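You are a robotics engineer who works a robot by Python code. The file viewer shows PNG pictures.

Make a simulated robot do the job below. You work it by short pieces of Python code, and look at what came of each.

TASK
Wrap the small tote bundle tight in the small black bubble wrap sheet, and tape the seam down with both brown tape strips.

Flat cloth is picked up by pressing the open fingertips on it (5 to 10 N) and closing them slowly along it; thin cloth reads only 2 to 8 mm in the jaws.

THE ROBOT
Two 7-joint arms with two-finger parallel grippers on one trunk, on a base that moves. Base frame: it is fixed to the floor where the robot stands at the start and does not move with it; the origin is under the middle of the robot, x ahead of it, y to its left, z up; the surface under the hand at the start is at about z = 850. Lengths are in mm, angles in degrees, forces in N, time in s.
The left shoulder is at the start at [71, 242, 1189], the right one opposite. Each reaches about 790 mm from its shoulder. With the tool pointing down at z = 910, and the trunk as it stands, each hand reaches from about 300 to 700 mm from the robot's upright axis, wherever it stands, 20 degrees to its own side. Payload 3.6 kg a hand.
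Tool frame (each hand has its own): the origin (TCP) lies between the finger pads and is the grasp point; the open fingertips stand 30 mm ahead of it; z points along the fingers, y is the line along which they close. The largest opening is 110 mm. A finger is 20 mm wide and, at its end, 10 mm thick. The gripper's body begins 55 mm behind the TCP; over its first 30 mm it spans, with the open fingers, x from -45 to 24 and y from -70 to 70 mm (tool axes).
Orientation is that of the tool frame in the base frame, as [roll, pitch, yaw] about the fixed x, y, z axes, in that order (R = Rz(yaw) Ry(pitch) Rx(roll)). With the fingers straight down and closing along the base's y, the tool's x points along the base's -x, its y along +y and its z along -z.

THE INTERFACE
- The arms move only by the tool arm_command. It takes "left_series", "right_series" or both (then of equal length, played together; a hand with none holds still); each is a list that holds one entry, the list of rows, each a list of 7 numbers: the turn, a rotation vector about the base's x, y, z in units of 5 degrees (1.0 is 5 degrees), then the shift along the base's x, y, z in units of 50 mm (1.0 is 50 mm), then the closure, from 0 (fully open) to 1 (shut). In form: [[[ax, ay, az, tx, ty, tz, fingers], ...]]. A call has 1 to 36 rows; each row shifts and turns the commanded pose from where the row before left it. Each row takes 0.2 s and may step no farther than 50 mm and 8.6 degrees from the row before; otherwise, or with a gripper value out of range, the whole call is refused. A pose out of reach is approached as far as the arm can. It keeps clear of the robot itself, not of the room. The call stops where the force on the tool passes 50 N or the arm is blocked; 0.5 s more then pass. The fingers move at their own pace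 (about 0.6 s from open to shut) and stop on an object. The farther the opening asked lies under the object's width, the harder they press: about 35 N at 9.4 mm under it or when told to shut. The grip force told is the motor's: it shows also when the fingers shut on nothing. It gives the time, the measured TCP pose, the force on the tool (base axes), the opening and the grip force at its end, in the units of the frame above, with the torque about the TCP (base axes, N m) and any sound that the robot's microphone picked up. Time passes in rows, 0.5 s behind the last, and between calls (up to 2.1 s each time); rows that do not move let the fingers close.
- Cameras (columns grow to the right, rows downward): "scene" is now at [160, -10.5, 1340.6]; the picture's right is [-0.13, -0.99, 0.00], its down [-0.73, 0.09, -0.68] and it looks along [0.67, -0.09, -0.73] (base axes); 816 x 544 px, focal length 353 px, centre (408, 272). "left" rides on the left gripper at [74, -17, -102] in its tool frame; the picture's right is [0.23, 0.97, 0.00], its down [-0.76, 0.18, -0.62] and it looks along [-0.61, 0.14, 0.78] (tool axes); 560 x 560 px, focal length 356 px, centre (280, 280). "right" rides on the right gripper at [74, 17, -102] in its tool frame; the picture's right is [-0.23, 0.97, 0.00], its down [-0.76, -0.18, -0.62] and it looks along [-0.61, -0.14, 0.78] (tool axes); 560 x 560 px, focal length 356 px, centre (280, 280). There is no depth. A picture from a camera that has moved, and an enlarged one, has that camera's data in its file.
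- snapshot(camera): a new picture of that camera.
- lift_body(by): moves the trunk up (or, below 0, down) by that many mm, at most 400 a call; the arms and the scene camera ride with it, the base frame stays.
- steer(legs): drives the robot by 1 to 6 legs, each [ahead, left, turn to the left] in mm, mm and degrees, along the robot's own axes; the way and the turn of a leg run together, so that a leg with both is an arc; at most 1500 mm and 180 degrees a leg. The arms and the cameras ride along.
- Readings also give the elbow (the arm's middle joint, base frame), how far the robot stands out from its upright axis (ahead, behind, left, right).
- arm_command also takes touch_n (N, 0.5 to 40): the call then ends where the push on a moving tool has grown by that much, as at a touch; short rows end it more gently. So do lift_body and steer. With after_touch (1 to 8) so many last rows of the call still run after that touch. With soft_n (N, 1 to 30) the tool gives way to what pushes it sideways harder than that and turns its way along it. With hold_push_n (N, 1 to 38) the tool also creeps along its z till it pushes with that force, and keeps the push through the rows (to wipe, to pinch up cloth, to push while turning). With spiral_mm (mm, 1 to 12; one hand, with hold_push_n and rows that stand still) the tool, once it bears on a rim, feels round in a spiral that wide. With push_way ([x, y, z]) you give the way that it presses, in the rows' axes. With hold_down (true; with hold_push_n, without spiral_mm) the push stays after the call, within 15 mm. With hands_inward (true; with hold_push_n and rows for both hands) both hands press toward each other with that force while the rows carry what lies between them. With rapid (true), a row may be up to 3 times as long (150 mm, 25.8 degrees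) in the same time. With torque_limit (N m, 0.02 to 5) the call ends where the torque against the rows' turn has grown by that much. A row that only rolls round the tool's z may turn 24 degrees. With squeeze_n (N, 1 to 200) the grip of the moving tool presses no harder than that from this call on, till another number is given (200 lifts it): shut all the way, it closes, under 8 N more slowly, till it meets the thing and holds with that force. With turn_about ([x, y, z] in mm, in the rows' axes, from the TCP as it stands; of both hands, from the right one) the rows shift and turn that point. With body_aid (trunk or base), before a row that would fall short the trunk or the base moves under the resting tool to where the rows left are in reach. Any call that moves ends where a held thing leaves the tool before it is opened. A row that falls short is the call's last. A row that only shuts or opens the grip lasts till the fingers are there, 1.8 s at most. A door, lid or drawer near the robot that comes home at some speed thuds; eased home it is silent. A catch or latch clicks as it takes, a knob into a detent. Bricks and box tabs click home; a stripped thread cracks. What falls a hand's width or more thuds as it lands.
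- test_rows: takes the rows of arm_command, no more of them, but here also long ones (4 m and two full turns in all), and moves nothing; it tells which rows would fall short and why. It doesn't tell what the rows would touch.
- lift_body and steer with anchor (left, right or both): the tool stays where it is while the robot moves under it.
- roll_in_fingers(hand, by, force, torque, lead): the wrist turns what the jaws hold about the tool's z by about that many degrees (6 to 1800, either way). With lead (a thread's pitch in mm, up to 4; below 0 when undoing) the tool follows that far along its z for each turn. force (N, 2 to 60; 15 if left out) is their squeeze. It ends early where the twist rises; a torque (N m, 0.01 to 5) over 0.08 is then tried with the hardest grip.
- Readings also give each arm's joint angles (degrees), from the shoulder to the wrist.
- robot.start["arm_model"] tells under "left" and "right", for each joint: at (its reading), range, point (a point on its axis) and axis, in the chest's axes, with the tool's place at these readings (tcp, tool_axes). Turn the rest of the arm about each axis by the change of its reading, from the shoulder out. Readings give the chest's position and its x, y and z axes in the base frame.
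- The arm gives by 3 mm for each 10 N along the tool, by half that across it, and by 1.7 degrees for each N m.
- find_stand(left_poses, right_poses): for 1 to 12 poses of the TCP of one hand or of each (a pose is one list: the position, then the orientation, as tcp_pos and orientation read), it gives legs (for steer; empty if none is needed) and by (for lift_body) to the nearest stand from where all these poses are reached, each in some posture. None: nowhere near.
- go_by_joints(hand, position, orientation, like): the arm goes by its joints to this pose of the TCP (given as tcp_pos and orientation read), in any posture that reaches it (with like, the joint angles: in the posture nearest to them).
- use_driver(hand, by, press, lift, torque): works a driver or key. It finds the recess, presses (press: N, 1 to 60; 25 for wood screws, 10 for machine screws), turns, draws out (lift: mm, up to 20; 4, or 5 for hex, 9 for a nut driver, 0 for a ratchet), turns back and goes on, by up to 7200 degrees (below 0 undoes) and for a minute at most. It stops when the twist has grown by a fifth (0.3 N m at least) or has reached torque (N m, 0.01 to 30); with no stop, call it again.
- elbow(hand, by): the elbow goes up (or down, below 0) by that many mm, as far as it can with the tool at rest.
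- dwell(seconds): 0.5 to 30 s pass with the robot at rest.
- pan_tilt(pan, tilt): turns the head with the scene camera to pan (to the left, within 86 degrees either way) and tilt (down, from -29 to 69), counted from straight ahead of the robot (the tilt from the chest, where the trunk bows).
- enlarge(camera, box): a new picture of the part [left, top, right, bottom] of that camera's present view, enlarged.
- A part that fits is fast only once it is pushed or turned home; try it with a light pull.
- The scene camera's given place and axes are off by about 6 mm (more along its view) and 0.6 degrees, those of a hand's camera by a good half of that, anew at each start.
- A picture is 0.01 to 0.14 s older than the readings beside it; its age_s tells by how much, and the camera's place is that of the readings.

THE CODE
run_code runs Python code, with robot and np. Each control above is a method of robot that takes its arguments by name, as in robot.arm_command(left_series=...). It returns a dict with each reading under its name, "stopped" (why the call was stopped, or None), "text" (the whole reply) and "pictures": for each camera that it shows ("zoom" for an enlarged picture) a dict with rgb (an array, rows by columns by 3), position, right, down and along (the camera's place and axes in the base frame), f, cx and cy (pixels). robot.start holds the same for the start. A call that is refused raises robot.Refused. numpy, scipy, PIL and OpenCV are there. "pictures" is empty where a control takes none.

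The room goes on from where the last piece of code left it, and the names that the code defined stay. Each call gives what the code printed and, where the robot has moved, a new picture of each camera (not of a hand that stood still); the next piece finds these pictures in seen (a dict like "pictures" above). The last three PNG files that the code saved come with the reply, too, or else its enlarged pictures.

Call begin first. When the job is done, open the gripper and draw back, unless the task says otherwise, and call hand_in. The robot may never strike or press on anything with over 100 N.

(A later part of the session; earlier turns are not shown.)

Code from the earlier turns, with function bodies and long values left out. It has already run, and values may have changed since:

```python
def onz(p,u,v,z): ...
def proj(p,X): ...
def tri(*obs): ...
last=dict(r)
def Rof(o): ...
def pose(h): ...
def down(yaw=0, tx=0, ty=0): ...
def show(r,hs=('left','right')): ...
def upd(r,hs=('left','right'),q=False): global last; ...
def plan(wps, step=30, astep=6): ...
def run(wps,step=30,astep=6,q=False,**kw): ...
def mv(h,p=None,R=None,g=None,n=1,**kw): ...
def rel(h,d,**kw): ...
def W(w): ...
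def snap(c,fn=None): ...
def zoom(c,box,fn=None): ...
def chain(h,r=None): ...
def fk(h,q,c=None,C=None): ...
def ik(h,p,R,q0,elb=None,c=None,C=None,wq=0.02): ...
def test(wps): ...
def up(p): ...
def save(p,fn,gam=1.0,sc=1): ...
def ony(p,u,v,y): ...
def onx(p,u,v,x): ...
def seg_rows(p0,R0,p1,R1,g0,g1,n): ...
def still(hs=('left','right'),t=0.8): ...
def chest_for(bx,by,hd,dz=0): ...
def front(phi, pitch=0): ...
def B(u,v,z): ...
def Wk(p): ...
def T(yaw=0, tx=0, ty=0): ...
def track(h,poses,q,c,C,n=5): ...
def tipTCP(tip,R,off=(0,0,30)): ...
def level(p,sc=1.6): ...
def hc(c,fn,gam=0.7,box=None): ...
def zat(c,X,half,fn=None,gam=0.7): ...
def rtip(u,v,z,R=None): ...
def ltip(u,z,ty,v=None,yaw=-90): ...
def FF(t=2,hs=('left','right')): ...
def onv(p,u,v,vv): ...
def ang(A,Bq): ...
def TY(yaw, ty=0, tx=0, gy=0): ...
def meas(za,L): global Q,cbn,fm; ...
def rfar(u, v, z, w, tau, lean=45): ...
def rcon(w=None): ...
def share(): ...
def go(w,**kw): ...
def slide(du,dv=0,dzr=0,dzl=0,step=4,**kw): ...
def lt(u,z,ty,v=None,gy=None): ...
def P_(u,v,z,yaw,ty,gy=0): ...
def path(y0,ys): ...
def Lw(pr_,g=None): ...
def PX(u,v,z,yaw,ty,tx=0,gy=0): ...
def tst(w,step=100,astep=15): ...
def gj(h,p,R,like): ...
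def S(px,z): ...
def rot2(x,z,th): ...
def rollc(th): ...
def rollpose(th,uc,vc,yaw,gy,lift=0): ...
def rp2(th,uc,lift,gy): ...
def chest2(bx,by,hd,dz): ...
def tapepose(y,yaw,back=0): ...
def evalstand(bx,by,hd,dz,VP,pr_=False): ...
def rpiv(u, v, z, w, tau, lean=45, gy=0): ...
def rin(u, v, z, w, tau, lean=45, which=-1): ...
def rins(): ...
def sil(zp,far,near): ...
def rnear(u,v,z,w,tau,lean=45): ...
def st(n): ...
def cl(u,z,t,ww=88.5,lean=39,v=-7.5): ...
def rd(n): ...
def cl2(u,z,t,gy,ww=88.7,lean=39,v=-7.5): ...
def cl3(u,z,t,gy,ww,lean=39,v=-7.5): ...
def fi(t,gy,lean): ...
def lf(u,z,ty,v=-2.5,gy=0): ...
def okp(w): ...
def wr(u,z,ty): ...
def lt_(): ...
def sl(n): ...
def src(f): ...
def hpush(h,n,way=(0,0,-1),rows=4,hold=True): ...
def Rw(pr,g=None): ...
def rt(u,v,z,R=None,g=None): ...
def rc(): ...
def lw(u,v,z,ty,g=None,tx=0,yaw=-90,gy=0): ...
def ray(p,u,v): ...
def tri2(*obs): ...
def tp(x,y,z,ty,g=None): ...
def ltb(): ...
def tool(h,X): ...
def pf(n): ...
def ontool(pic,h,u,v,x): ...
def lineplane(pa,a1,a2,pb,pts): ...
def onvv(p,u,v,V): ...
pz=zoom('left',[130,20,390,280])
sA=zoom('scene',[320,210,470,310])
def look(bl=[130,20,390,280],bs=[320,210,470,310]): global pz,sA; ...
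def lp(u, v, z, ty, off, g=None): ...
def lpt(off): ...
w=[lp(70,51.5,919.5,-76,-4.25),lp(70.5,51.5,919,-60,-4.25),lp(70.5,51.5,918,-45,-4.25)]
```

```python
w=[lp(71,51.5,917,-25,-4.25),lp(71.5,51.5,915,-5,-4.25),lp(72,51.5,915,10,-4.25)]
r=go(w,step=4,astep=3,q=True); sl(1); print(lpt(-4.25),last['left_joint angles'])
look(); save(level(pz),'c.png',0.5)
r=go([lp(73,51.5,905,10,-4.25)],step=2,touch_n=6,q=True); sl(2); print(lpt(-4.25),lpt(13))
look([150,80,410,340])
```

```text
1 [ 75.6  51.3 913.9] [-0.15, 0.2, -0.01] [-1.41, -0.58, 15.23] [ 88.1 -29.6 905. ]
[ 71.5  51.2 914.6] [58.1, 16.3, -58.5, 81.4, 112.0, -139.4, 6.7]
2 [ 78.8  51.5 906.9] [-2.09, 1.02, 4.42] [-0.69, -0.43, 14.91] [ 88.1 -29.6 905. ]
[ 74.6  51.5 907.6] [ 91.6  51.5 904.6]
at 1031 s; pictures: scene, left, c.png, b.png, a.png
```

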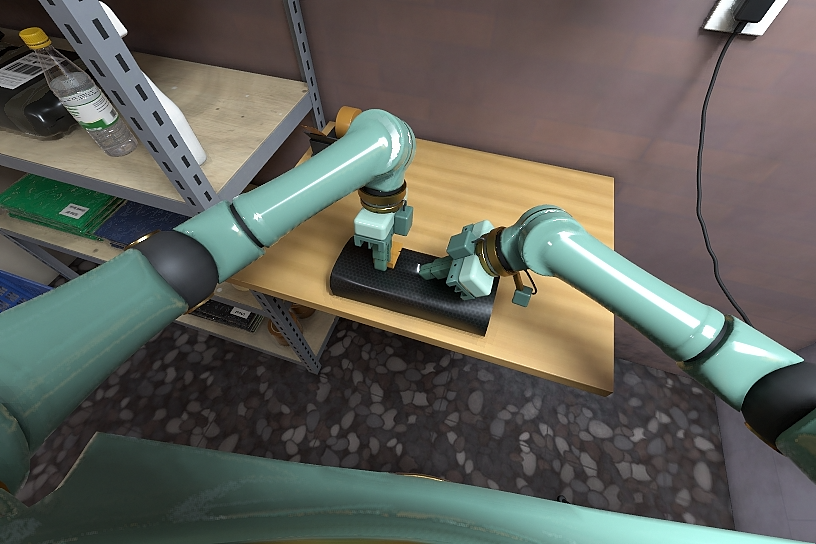

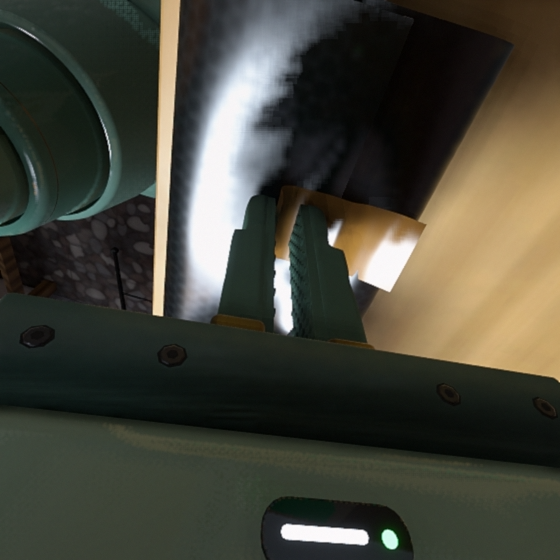

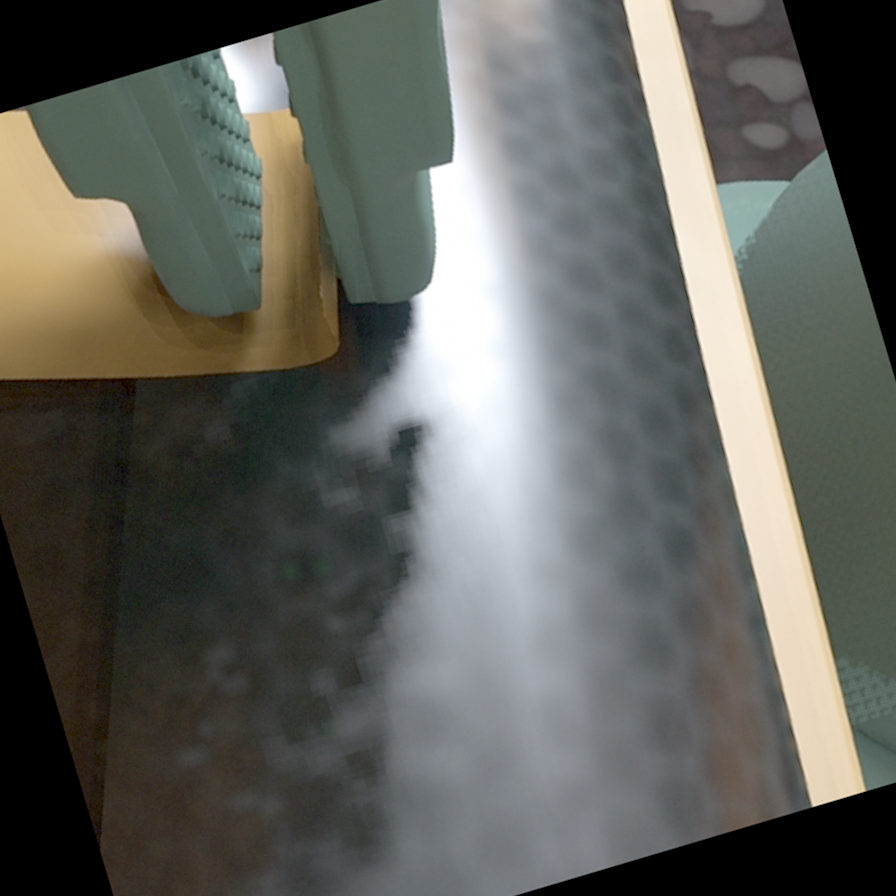

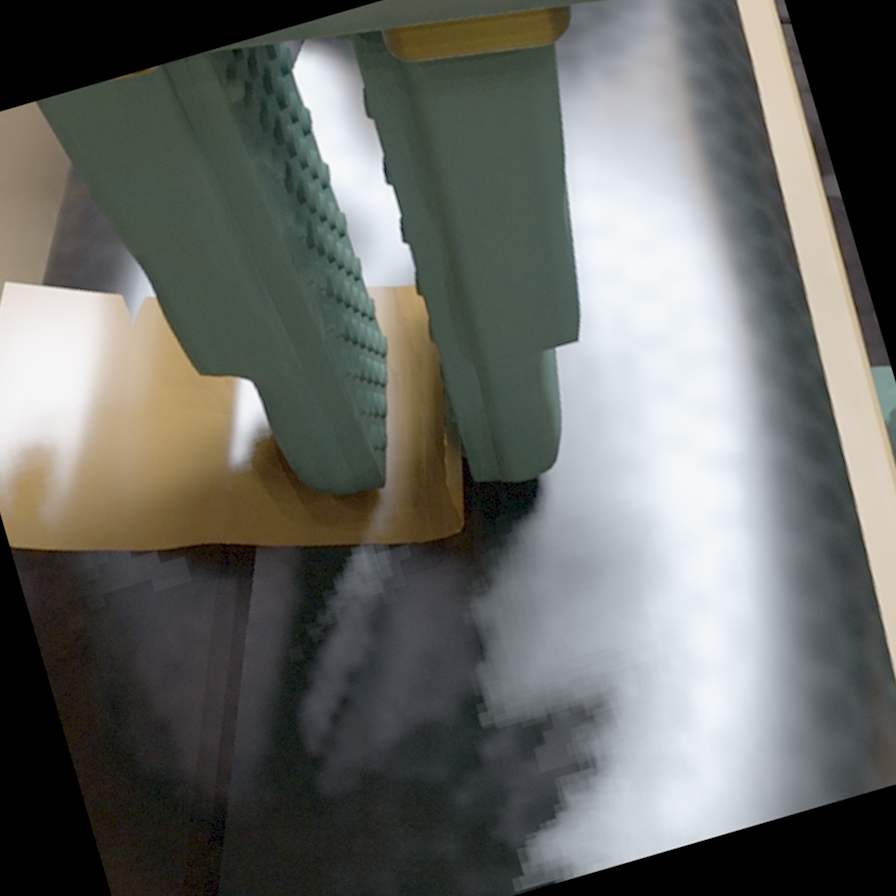

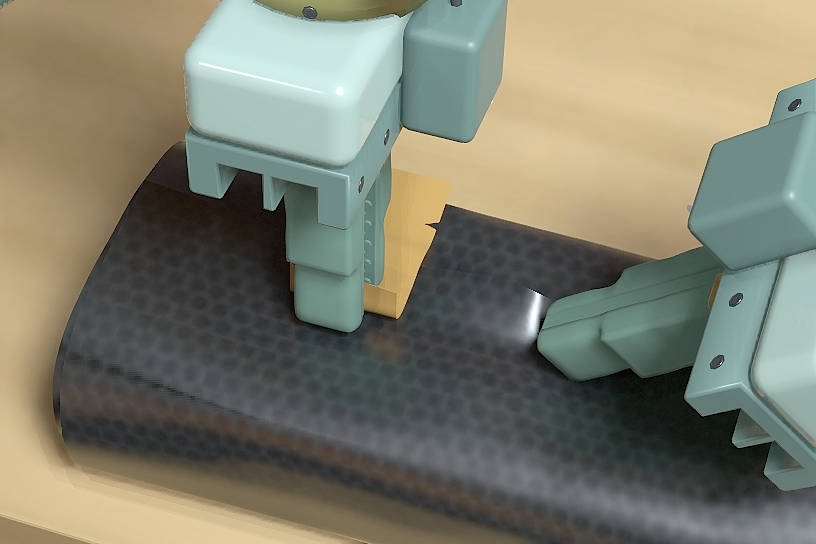

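```python
r=hpush('left',12,rows=5,hold=False); sl(0); print(lpt(-4.25),lpt(13))
r=go([lp(74.5,51.5,910.5,10,-4.25)],step=2,q=True); sl(1); print(lpt(-4.25),lpt(13))
for i,u in enumerate([70,66,62]):
    r=go([lp(u,51.5,910.5,10,-4.25)],step=2,q=True); sl(2+i); print(lpt(-4.25))
    if i==1:
        look([150,80,410,340]); save(level(pz),'c.png',0.5)
look([150,80,410,340])
```

```text
0 [ 78.5  51.4 906.3] [-2.97, 2.54, 11.9] [0.01, -0.45, 14.16] [ 88.  -29.6 905. ]
[ 74.3  51.4 907.1] [ 91.3  51.4 904.1]
1 [ 78.3  51.7 906.7] [-0.3, 0.29, 4.49] [-1.01, -0.46, 14.41] [ 88.  -29.6 905. ]
[ 74.1  51.8 907.5] [ 91.1  51.7 904.5]
2 [ 73.5  51.8 907. ] [0.6, -0.04, 1.01] [-1.42, -0.55, 15.09] [ 87.9 -29.5 905. ]
[ 69.3  51.8 907.7]
3 [ 71.4  51.2 910.5] [0.23, 0.16, 0.23] [-1.37, -0.74, 15.05] [ 88.  -29.5 905. ]
[ 67.3  51.2 911.2]
4 [ 65.3  52.4 910.2] [-0.04, -0.01, -0.08] [-1.57, -0.39, 14.82] [ 88.  -29.5 905. ]
[ 61.1  52.4 911. ]
at 1040 s; pictures: scene, left, c.png, b.png, a.png
```

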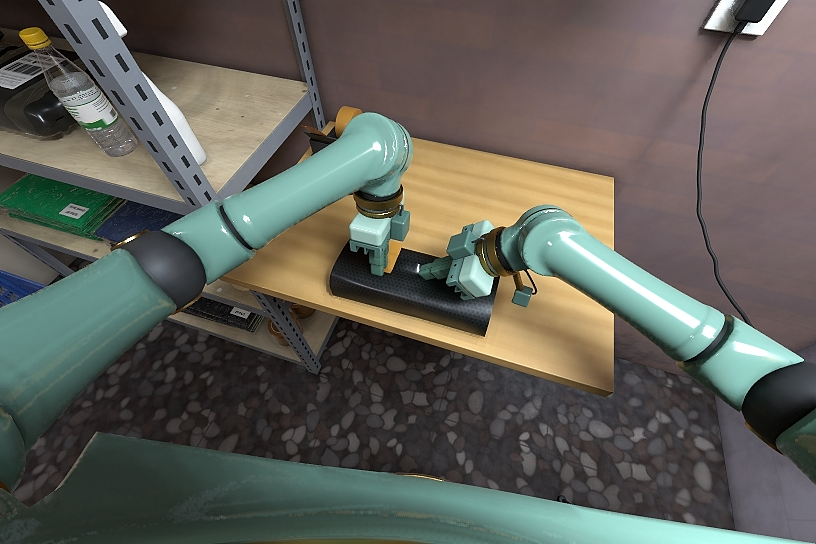

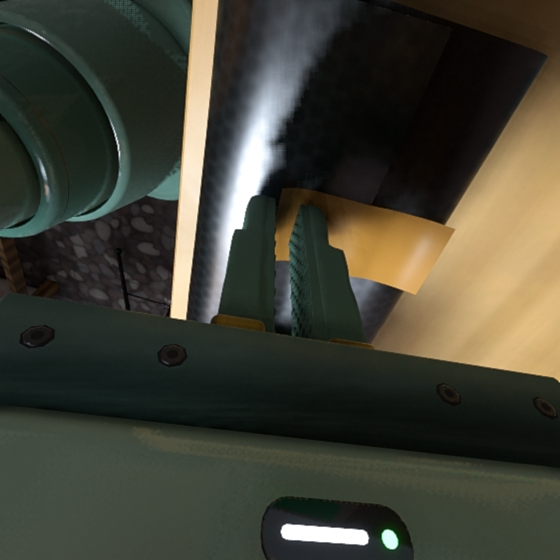

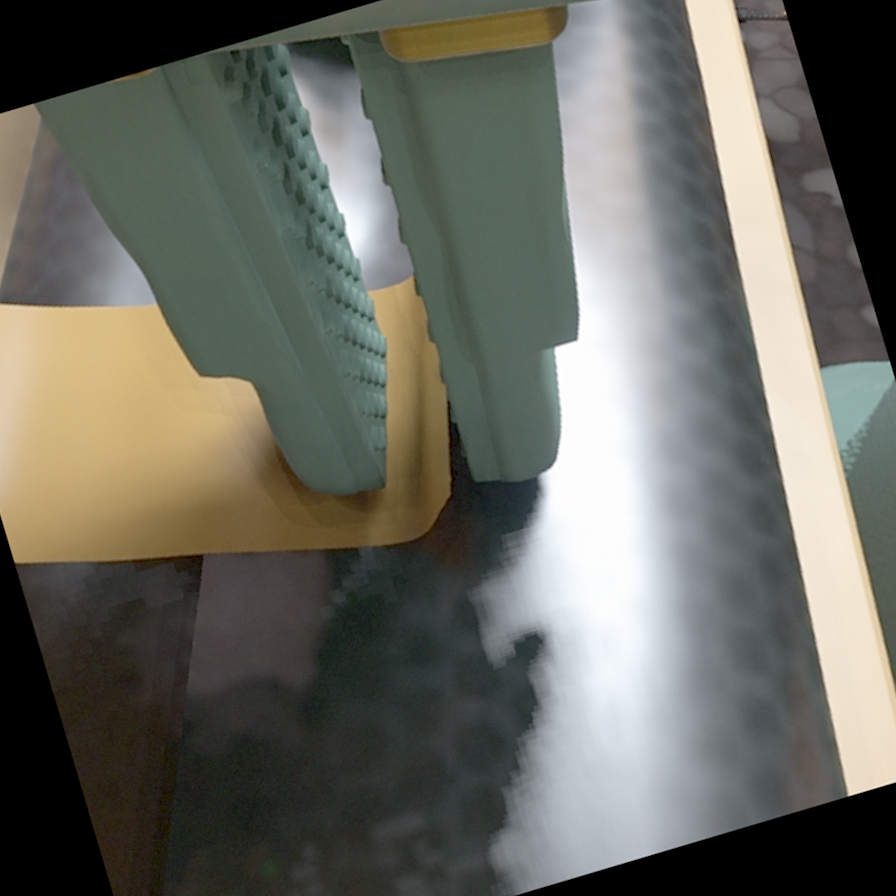

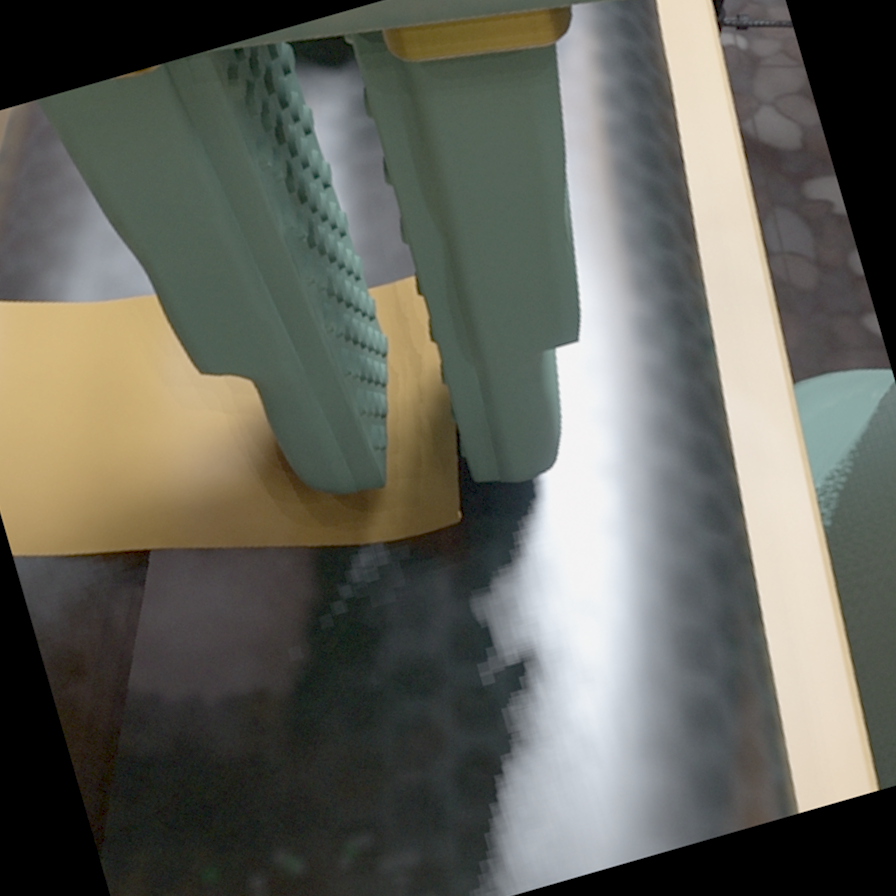

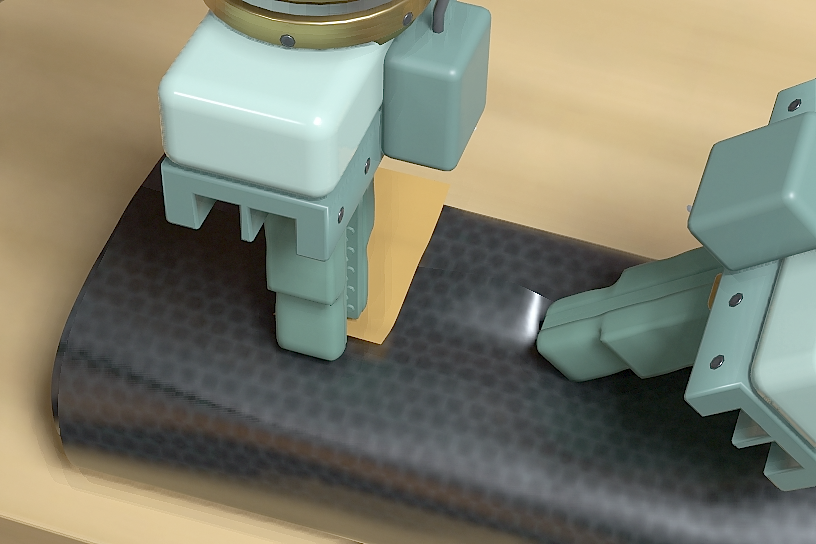

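```python
r=go([lp(54,51.5,911.5,10,-4.25)],step=2,q=True); sl(0); print(lpt(-4.25))
look([150,80,410,340]); save(level(pz),'c.png',0.5)
r=go([lp(54.5,51.5,903,10,-4.25)],step=2,touch_n=6,q=True); sl(1); print(lpt(-4.25),lpt(13))
r=hpush('left',12,rows=5,hold=False); sl(2); print(lpt(-4.25),lpt(13))
r=go([lp(54.5,51.5,925,10,-4.25)],step=4,q=True); sl(3)
look([150,80,410,340])
```

```text
0 [ 58.6  50.8 909.3] [-0.06, 0.09, 0.05] [-1.4, -0.68, 14.84] [ 88.  -29.5 905. ]
[ 54.4  50.8 910.1]
t 1043.5 stopped stopped in row 4 (left hand): the force on the tool changed by as much as was asked; the commanded pose now lies on the row's line, as far along as the tool got
  left pos [428.6, -67.7, 937.1] ori [-170.2, 0.2, 92.5] F [-0.7, 0.3, 2.8] w 8.6 gf 0.0 elb [230.2, 106.9, 1084.3]
1 [ 59.   49.5 907.4] [-0.12, 0.48, 2.95] [-1.05, -0.34, 14.73] [ 87.9 -29.5 905. ]
[ 54.8  49.5 908.2] [ 71.8  49.5 905.2]
2 [ 59.4  50.6 907.1] [-1.52, 1.3, 12.04] [-0.13, -0.14, 14.21] [ 87.8 -29.5 904.9]
[ 55.2  50.6 907.9] [ 72.2  50.6 904.9]
3 [ 57.   51.5 918.3] [-0.03, -0.05, 0.26] [-1.25, -0.58, 14.69] [ 88.  -29.5 905. ]
at 1048 s; pictures: scene, left, c.png, b.png, a.png
```

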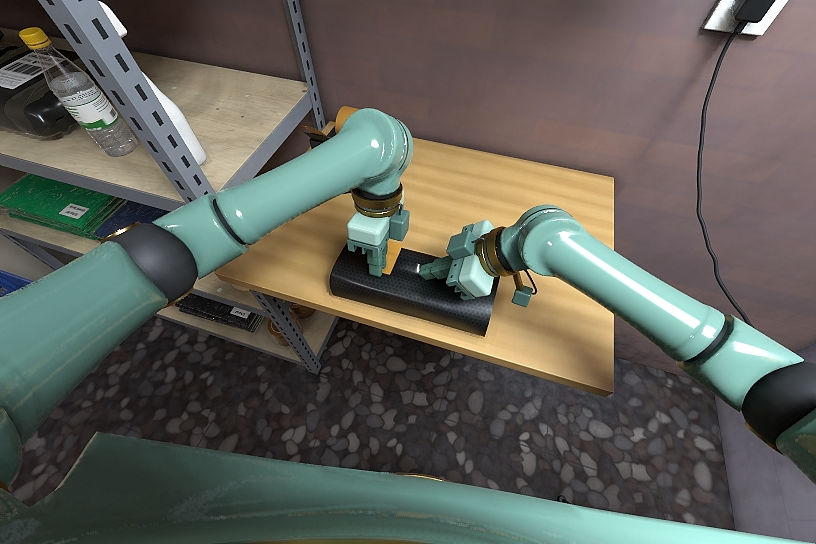

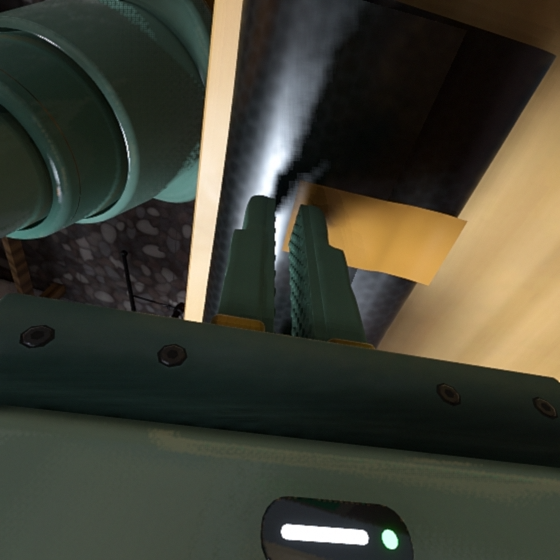

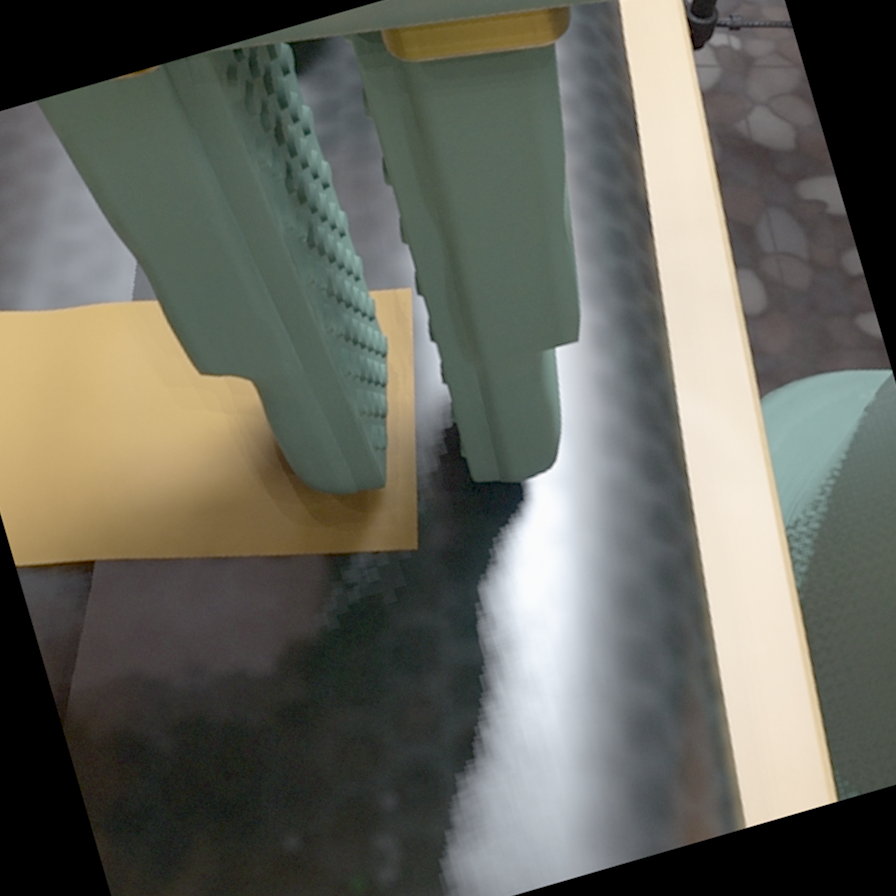

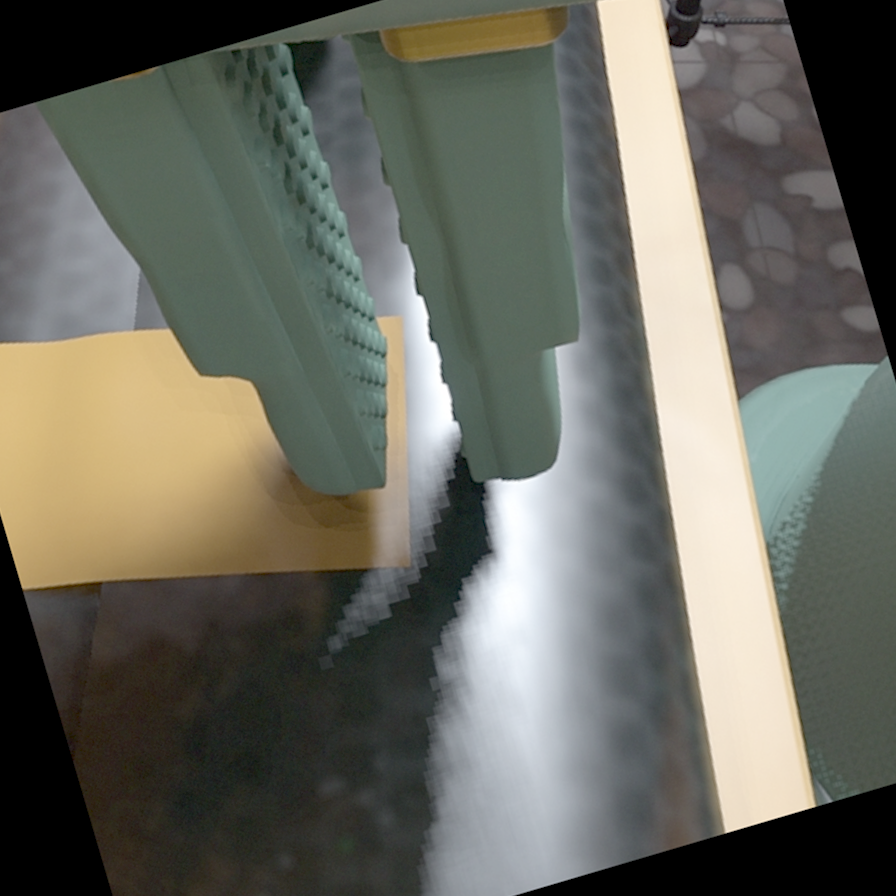

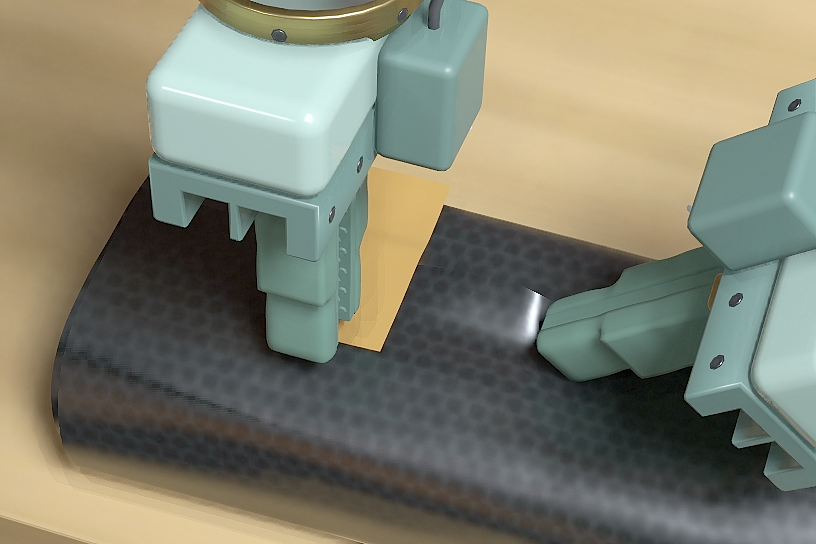

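```python
def dab(u,v,z,ty,N=10,back=9,over=6,tx=0,rows=4):
    R=TY(-90,ty,tx); zt=R.apply([0,0,1]); P=B(u,v,z)-R.apply([0,0,30])
    go([{'left':(P-zt*back,R,1.0)}],step=10,astep=4,q=True)
    r=run([{'left':(P+zt*over,R,1.0)}],step=2.5,touch_n=5,q=True) if False else go([{'left':(P+zt*over,R,1.0)}],step=2.5,touch_n=5,q=True)
    r=robot.arm_command(left_series=[[[0,0,0,0,0,0,1.0]]*rows],hold_push_n=N); upd(r,q=True)
    print('dab',(u,v,z,ty),'->',lt_(),last['left_force'],'R',last['right_force'],rc())
    go([{'left':(P-zt*(back+3),R,1.0)}],step=5,q=True)
r=go([lw(85,51.5,925,0,1.0)],step=10,astep=4,q=True)
dab(110,58,904,0,12)
dab(110,45,904,0,12)
sl(0)
look([150,80,410,340])
```

```text
t 1052.3 stopped stopped in row 6 (left hand): the force on the tool changed by as much as was asked; the commanded pose now lies on the row's line, as far along as the tool got
  left pos [474.2, -57.3, 933.0] ori [179.7, 0.1, 92.1] F [0.8, 0.6, 0.9] w 0.2 gf 26.8 elb [232.0, 93.9, 1073.4]
dab (110, 58, 904, 0) -> [110.1  59.5 903.4] [0.7, -0.7, 11.6] R [-0.3, 0.7, 14.7] [ 79.8 -29.5 904.9]
t 1056.9 stopped stopped in row 6 (left hand): the force on the tool changed by as much as was asked; the commanded pose now lies on the row's line, as far along as the tool got
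  left pos [474.0, -71.6, 933.7] ori [-180.0, 0.3, 92.5] F [0.4, -0.7, 0.5] w 0.2 gf 27.4 elb [232.5, 81.5, 1077.6]
dab (110, 45, 904, 0) -> [110.5  44.3 902.5] [-1.4, 0.5, 12.6] R [0.5, -0.7, 14.5] [ 79.8 -29.5 904.9]
0 [109.8  46.5 910. ] [-0.05, 0.02, -0.29] [-1.51, -0.55, 15.09] [ 88.  -29.5 905. ]
at 1060 s; pictures: scene, left, b.png, a.png
```

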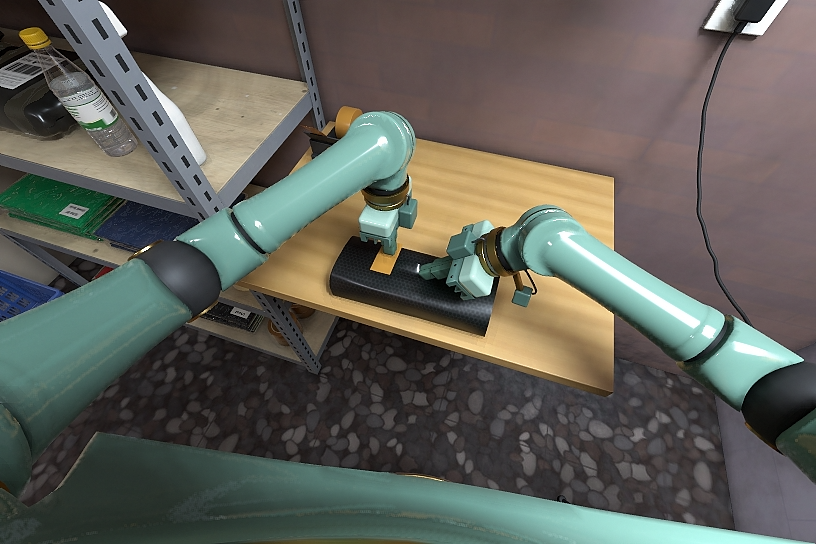

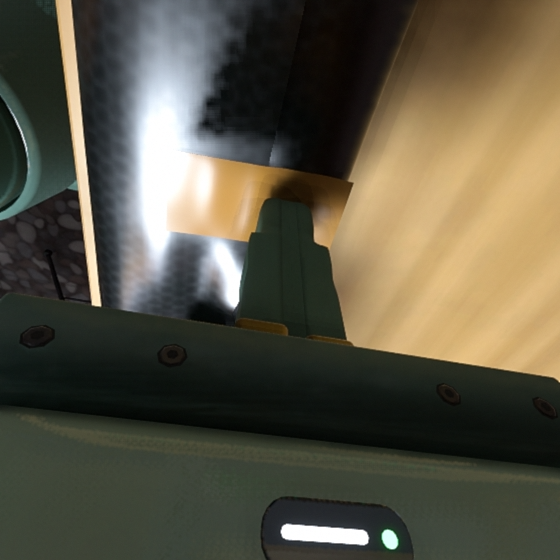

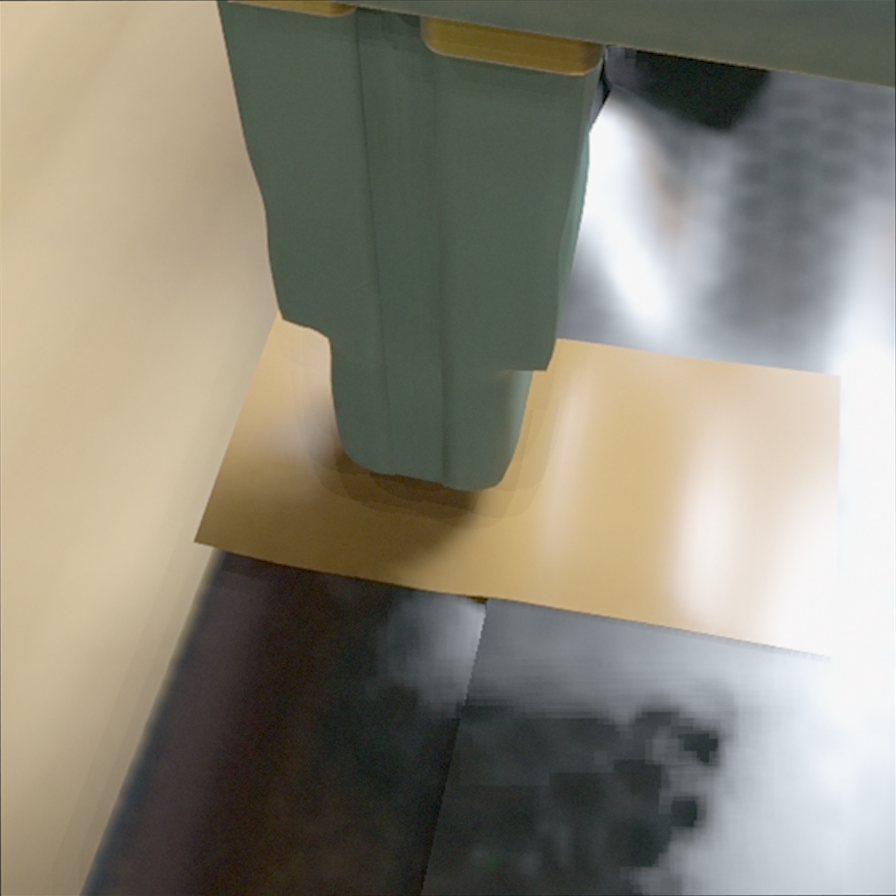

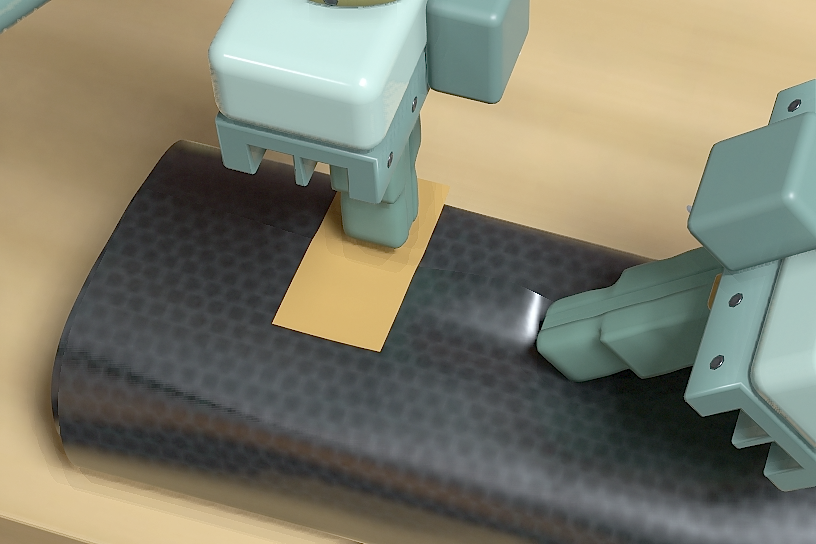

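```python
for ty in (20,30,40):
    tst([lw(125,51.5,918,ty),lw(127,51.5,896,ty),lw(134,51.5,890,ty)])
```

```text
4 every row is in reach
0 2; 1 3; 2 4; 
5 left hand would fall short: row 4, 5 (row 4: the arm is stretched; short by 21.0 mm and 2.0 degrees; the last pose is in reach with the trunk moved by -150.0 mm; with body_aid the robot looks for a place from which the rows are in reach)
0 3; 1 4; 2 5; 
5 left hand would fall short: row 3, 4, 5 (row 3: the arm is stretched; short by 11.0 mm and 12.0 degrees; the last pose is in reach with the trunk moved by -250.0 mm; with body_aid the robot looks for a place from which the rows are in reach)
0 3; 1 4; 2 5;
at 1060 s; pictures: scene
```

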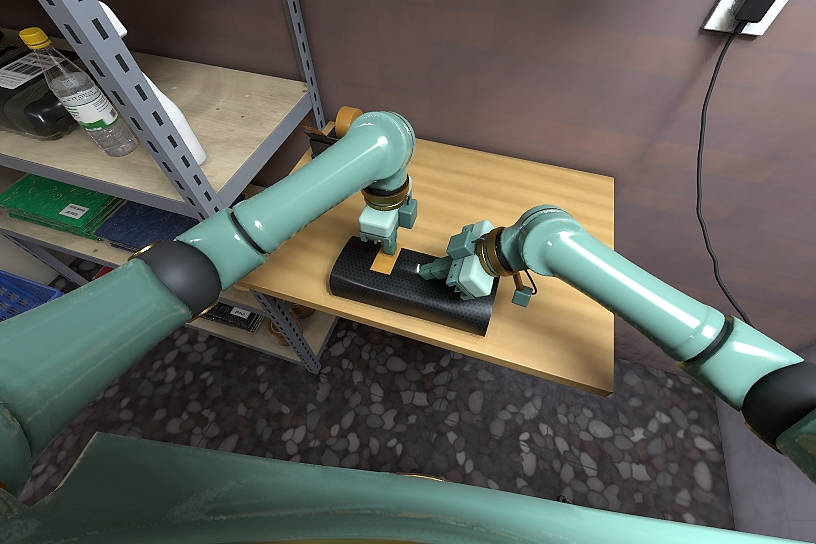

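```python
def dabb(u,v,z,ty,N=7,back=10,over=7,zc=23,rows=4,pre=None):
    R=TY(-90,ty); n=R.apply([0,1,0]); P=B(u,v,z)-R.apply([0,-10,zc])
    go((pre or [])+[{'left':(P+n*back,R,1.0)}],step=10,astep=5,q=True)
    r=go([{'left':(P-n*over,R,1.0)}],step=2.5,touch_n=4,q=True)
    r=robot.arm_command(left_series=[[[0,0,0,0,0,0,1.0]]*rows],hold_push_n=N,push_way=list(map(float,-n))); upd(r,q=True)
    p_,R_=pose('left')
    print('dabb',(u,v,z,ty),'->',Wk(p_+R_.apply([0,-10,zc])).round(1),last['left_force'],'R',last['right_force'],rc())
    go([{'left':(P+n*(back+3),R,1.0)}],step=5,q=True)
dabb(124,51.5,900,-58,8,pre=[lw(115,51.5,930,-10),lw(130,51.5,930,-50)])
look([150,40,410,300]); save(sA,'c.png',0.6)
dabb(130,51.5,893,-38,7)
sl(0)
look([150,40,410,300])
```

```text
t 1064.7 stopped stopped in row 6 (left hand): the force on the tool changed by as much as was asked; the commanded pose now lies on the row's line, as far along as the tool got
  left pos [474.2, -65.1, 923.9] ori [121.8, -0.3, 92.4] F [-0.5, -0.9, 1.6] w 0.2 gf 27.3 elb [118.1, 142.8, 1021.0]
dabb (124, 51.5, 900, -58) -> [124.2  50.8 902.8] [1.3, 0.5, 7.3] R [-0.5, -1.1, 15.7] [ 79.8 -29.5 904.9]
t 1069.6 stopped stopped in row 5 (left hand): the force on the tool changed by as much as was asked; the commanded pose now lies on the row's line, as far along as the tool got
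  left pos [491.0, -61.7, 919.1] ori [141.8, -0.1, 92.5] F [1.6, -0.5, 1.4] w 0.2 gf 27.2 elb [162.8, 126.6, 1039.1]
dabb (130, 51.5, 893, -38) -> [133.1  52.5 896.1] [4.4, 0.9, 6.0] R [-2.3, -1.1, 14.4] [ 79.4 -29.5 904.9]
0 [149.2  51.1 899.3] [0.09, 0.01, 0.1] [-2.04, -0.79, 14.93] [ 87.6 -29.5 905. ]
at 1073 s; pictures: scene, left, c.png, b.png, a.png
```

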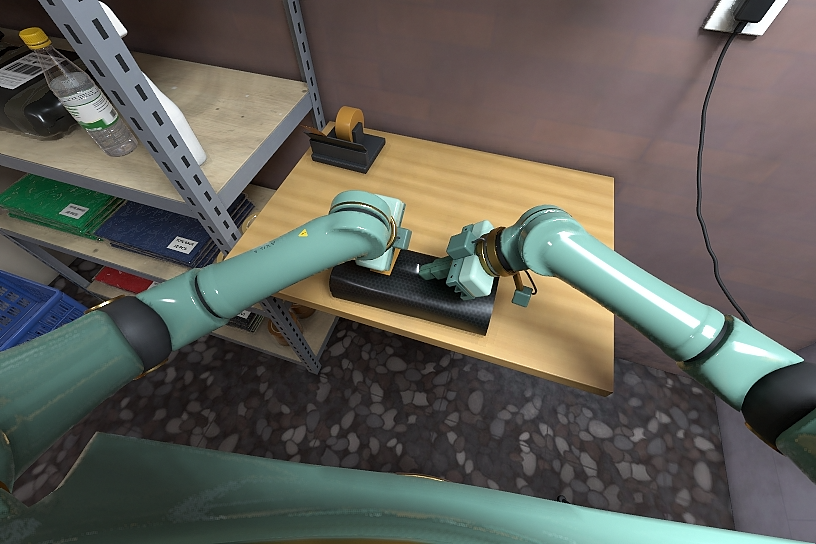

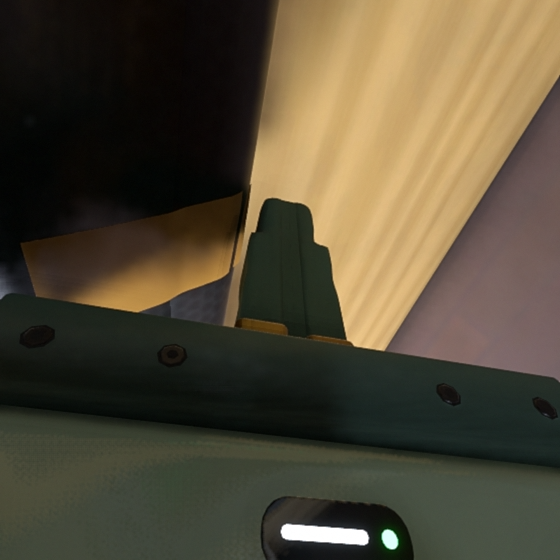

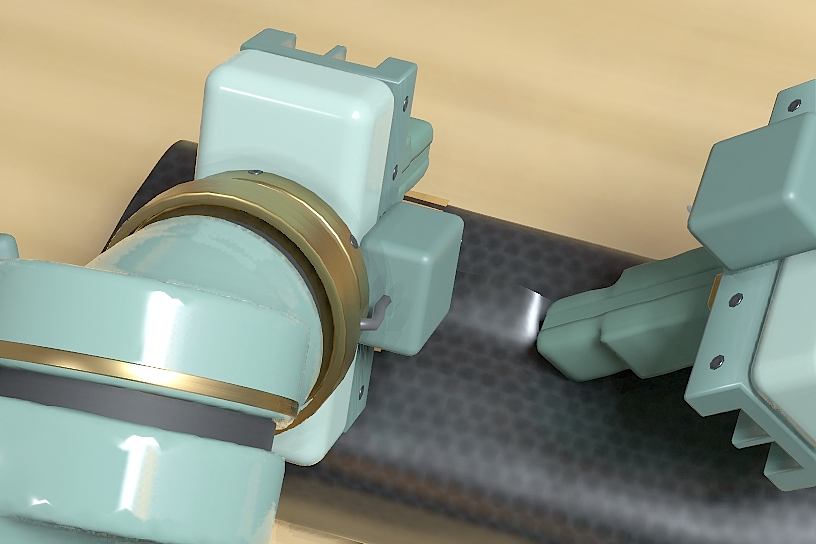

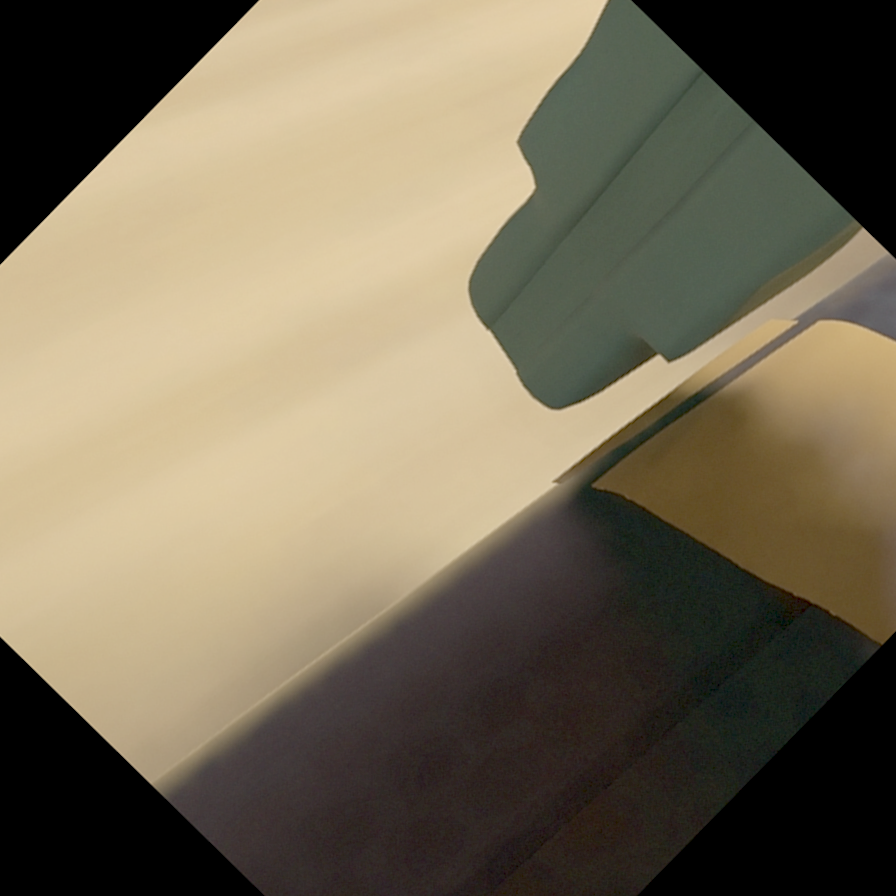

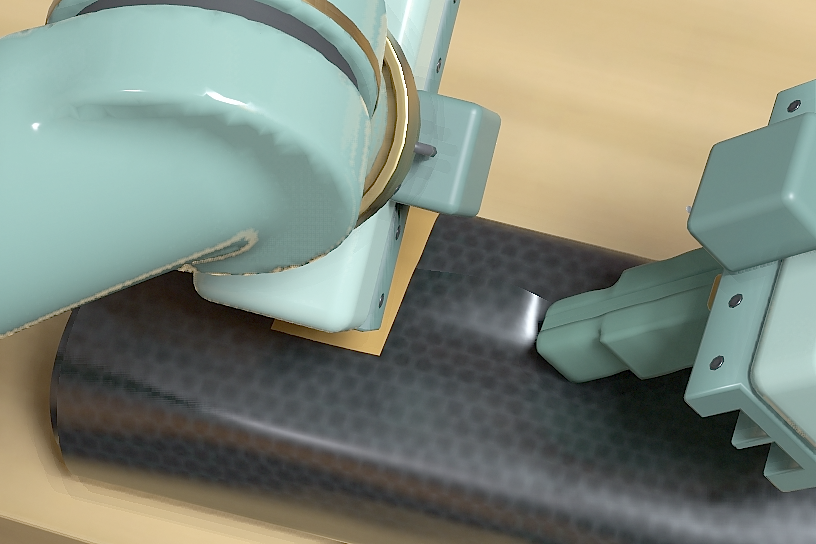

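```python
dabb(130,51.5,892,-22,6,zc=26)
r=go([lw(135,51.5,925,-10,1.0)],step=10,astep=4,q=True)
dab(89,58,906,0,12)
dab(89,45,906,0,12)
dab(70,45,906,0,12)
dab(70,58,906,0,12)
r=go([lw(128,95,945,5,0.0)],step=10,q=True)
sl(0)
look([130,130,430,430])
```

```text
t 1075.3 stopped stopped in row 6 (left hand): the force on the tool changed by as much as was asked; the commanded pose now lies on the row's line, as far along as the tool got
  left pos [496.7, -64.1, 920.3] ori [158.0, -0.1, 92.2] F [-0.3, 0.3, -0.4] w 0.2 gf 27.6 elb [197.9, 107.8, 1054.6]
dabb (130, 51.5, 892, -22) -> [130.9  50.8 891.4] [3.7, 1.8, 3.3] R [-3.3, -1.5, 15.9] [ 80.4 -28.5 904.6]
t 1081.7 stopped stopped in row 7 (left hand): the force on the tool changed by as much as was asked; the commanded pose now lies on the row's line, as far along as the tool got
  left pos [452.6, -59.8, 934.9] ori [179.8, -0.1, 92.8] F [0.3, 0.8, 2.6] w 0.2 gf 27.5 elb [226.5, 108.7, 1076.7]
dab (89, 58, 906, 0) -> [ 89.3  56.3 904. ] [-0.7, 1.0, 12.2] R [-2.0, -0.1, 14.9] [ 80.4 -28.5 904.6]
t 1086.5 stopped stopped in row 7 (left hand): the force on the tool changed by as much as was asked; the commanded pose now lies on the row's line, as far along as the tool got
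  left pos [454.3, -69.8, 935.0] ori [180.0, 0.5, 92.2] F [0.4, -0.5, 2.2] w 0.2 gf 26.8 elb [227.0, 101.1, 1078.6]
dab (89, 45, 906, 0) -> [ 87.9  45.6 905.1] [-0.6, 1.2, 12.3] R [-1.6, 0.2, 14.6] [ 80.4 -28.5 904.6]
t 1091.1 stopped stopped in row 7 (left hand): the force on the tool changed by as much as was asked; the commanded pose now lies on the row's line, as far along as the tool got
  left pos [434.4, -73.8, 935.2] ori [-180.0, 0.0, 92.5] F [1.1, 0.7, 1.5] w 0.2 gf 27.1 elb [219.2, 115.0, 1075.3]
dab (70, 45, 906, 0) -> [ 70.3  43.8 904.2] [-0.4, 1.6, 11.4] R [-1.8, -0.8, 14.9] [ 80.3 -28.5 904.5]
t 1095.7 stopped stopped in row 6 (left hand): the force on the tool changed by as much as was asked; the commanded pose now lies on the row's line, as far along as the tool got
  left pos [433.3, -59.4, 936.3] ori [180.0, -0.1, 92.4] F [-0.3, -0.1, 2.6] w 0.2 gf 27.2 elb [211.2, 128.4, 1080.1]
dab (70, 58, 906, 0) -> [ 69.6  58.2 905.7] [-2.4, 1.6, 11.8] R [-1.4, -1.4, 14.2] [ 80.3 -28.5 904.6]
0 [127.2  92.5 944. ] [-0.03, -0.1, 0.06] [-2.54, -1.17, 15.08] [ 88.7 -28.5 904.7]
at 1101 s; pictures: scene, left, b.png, a.png
```

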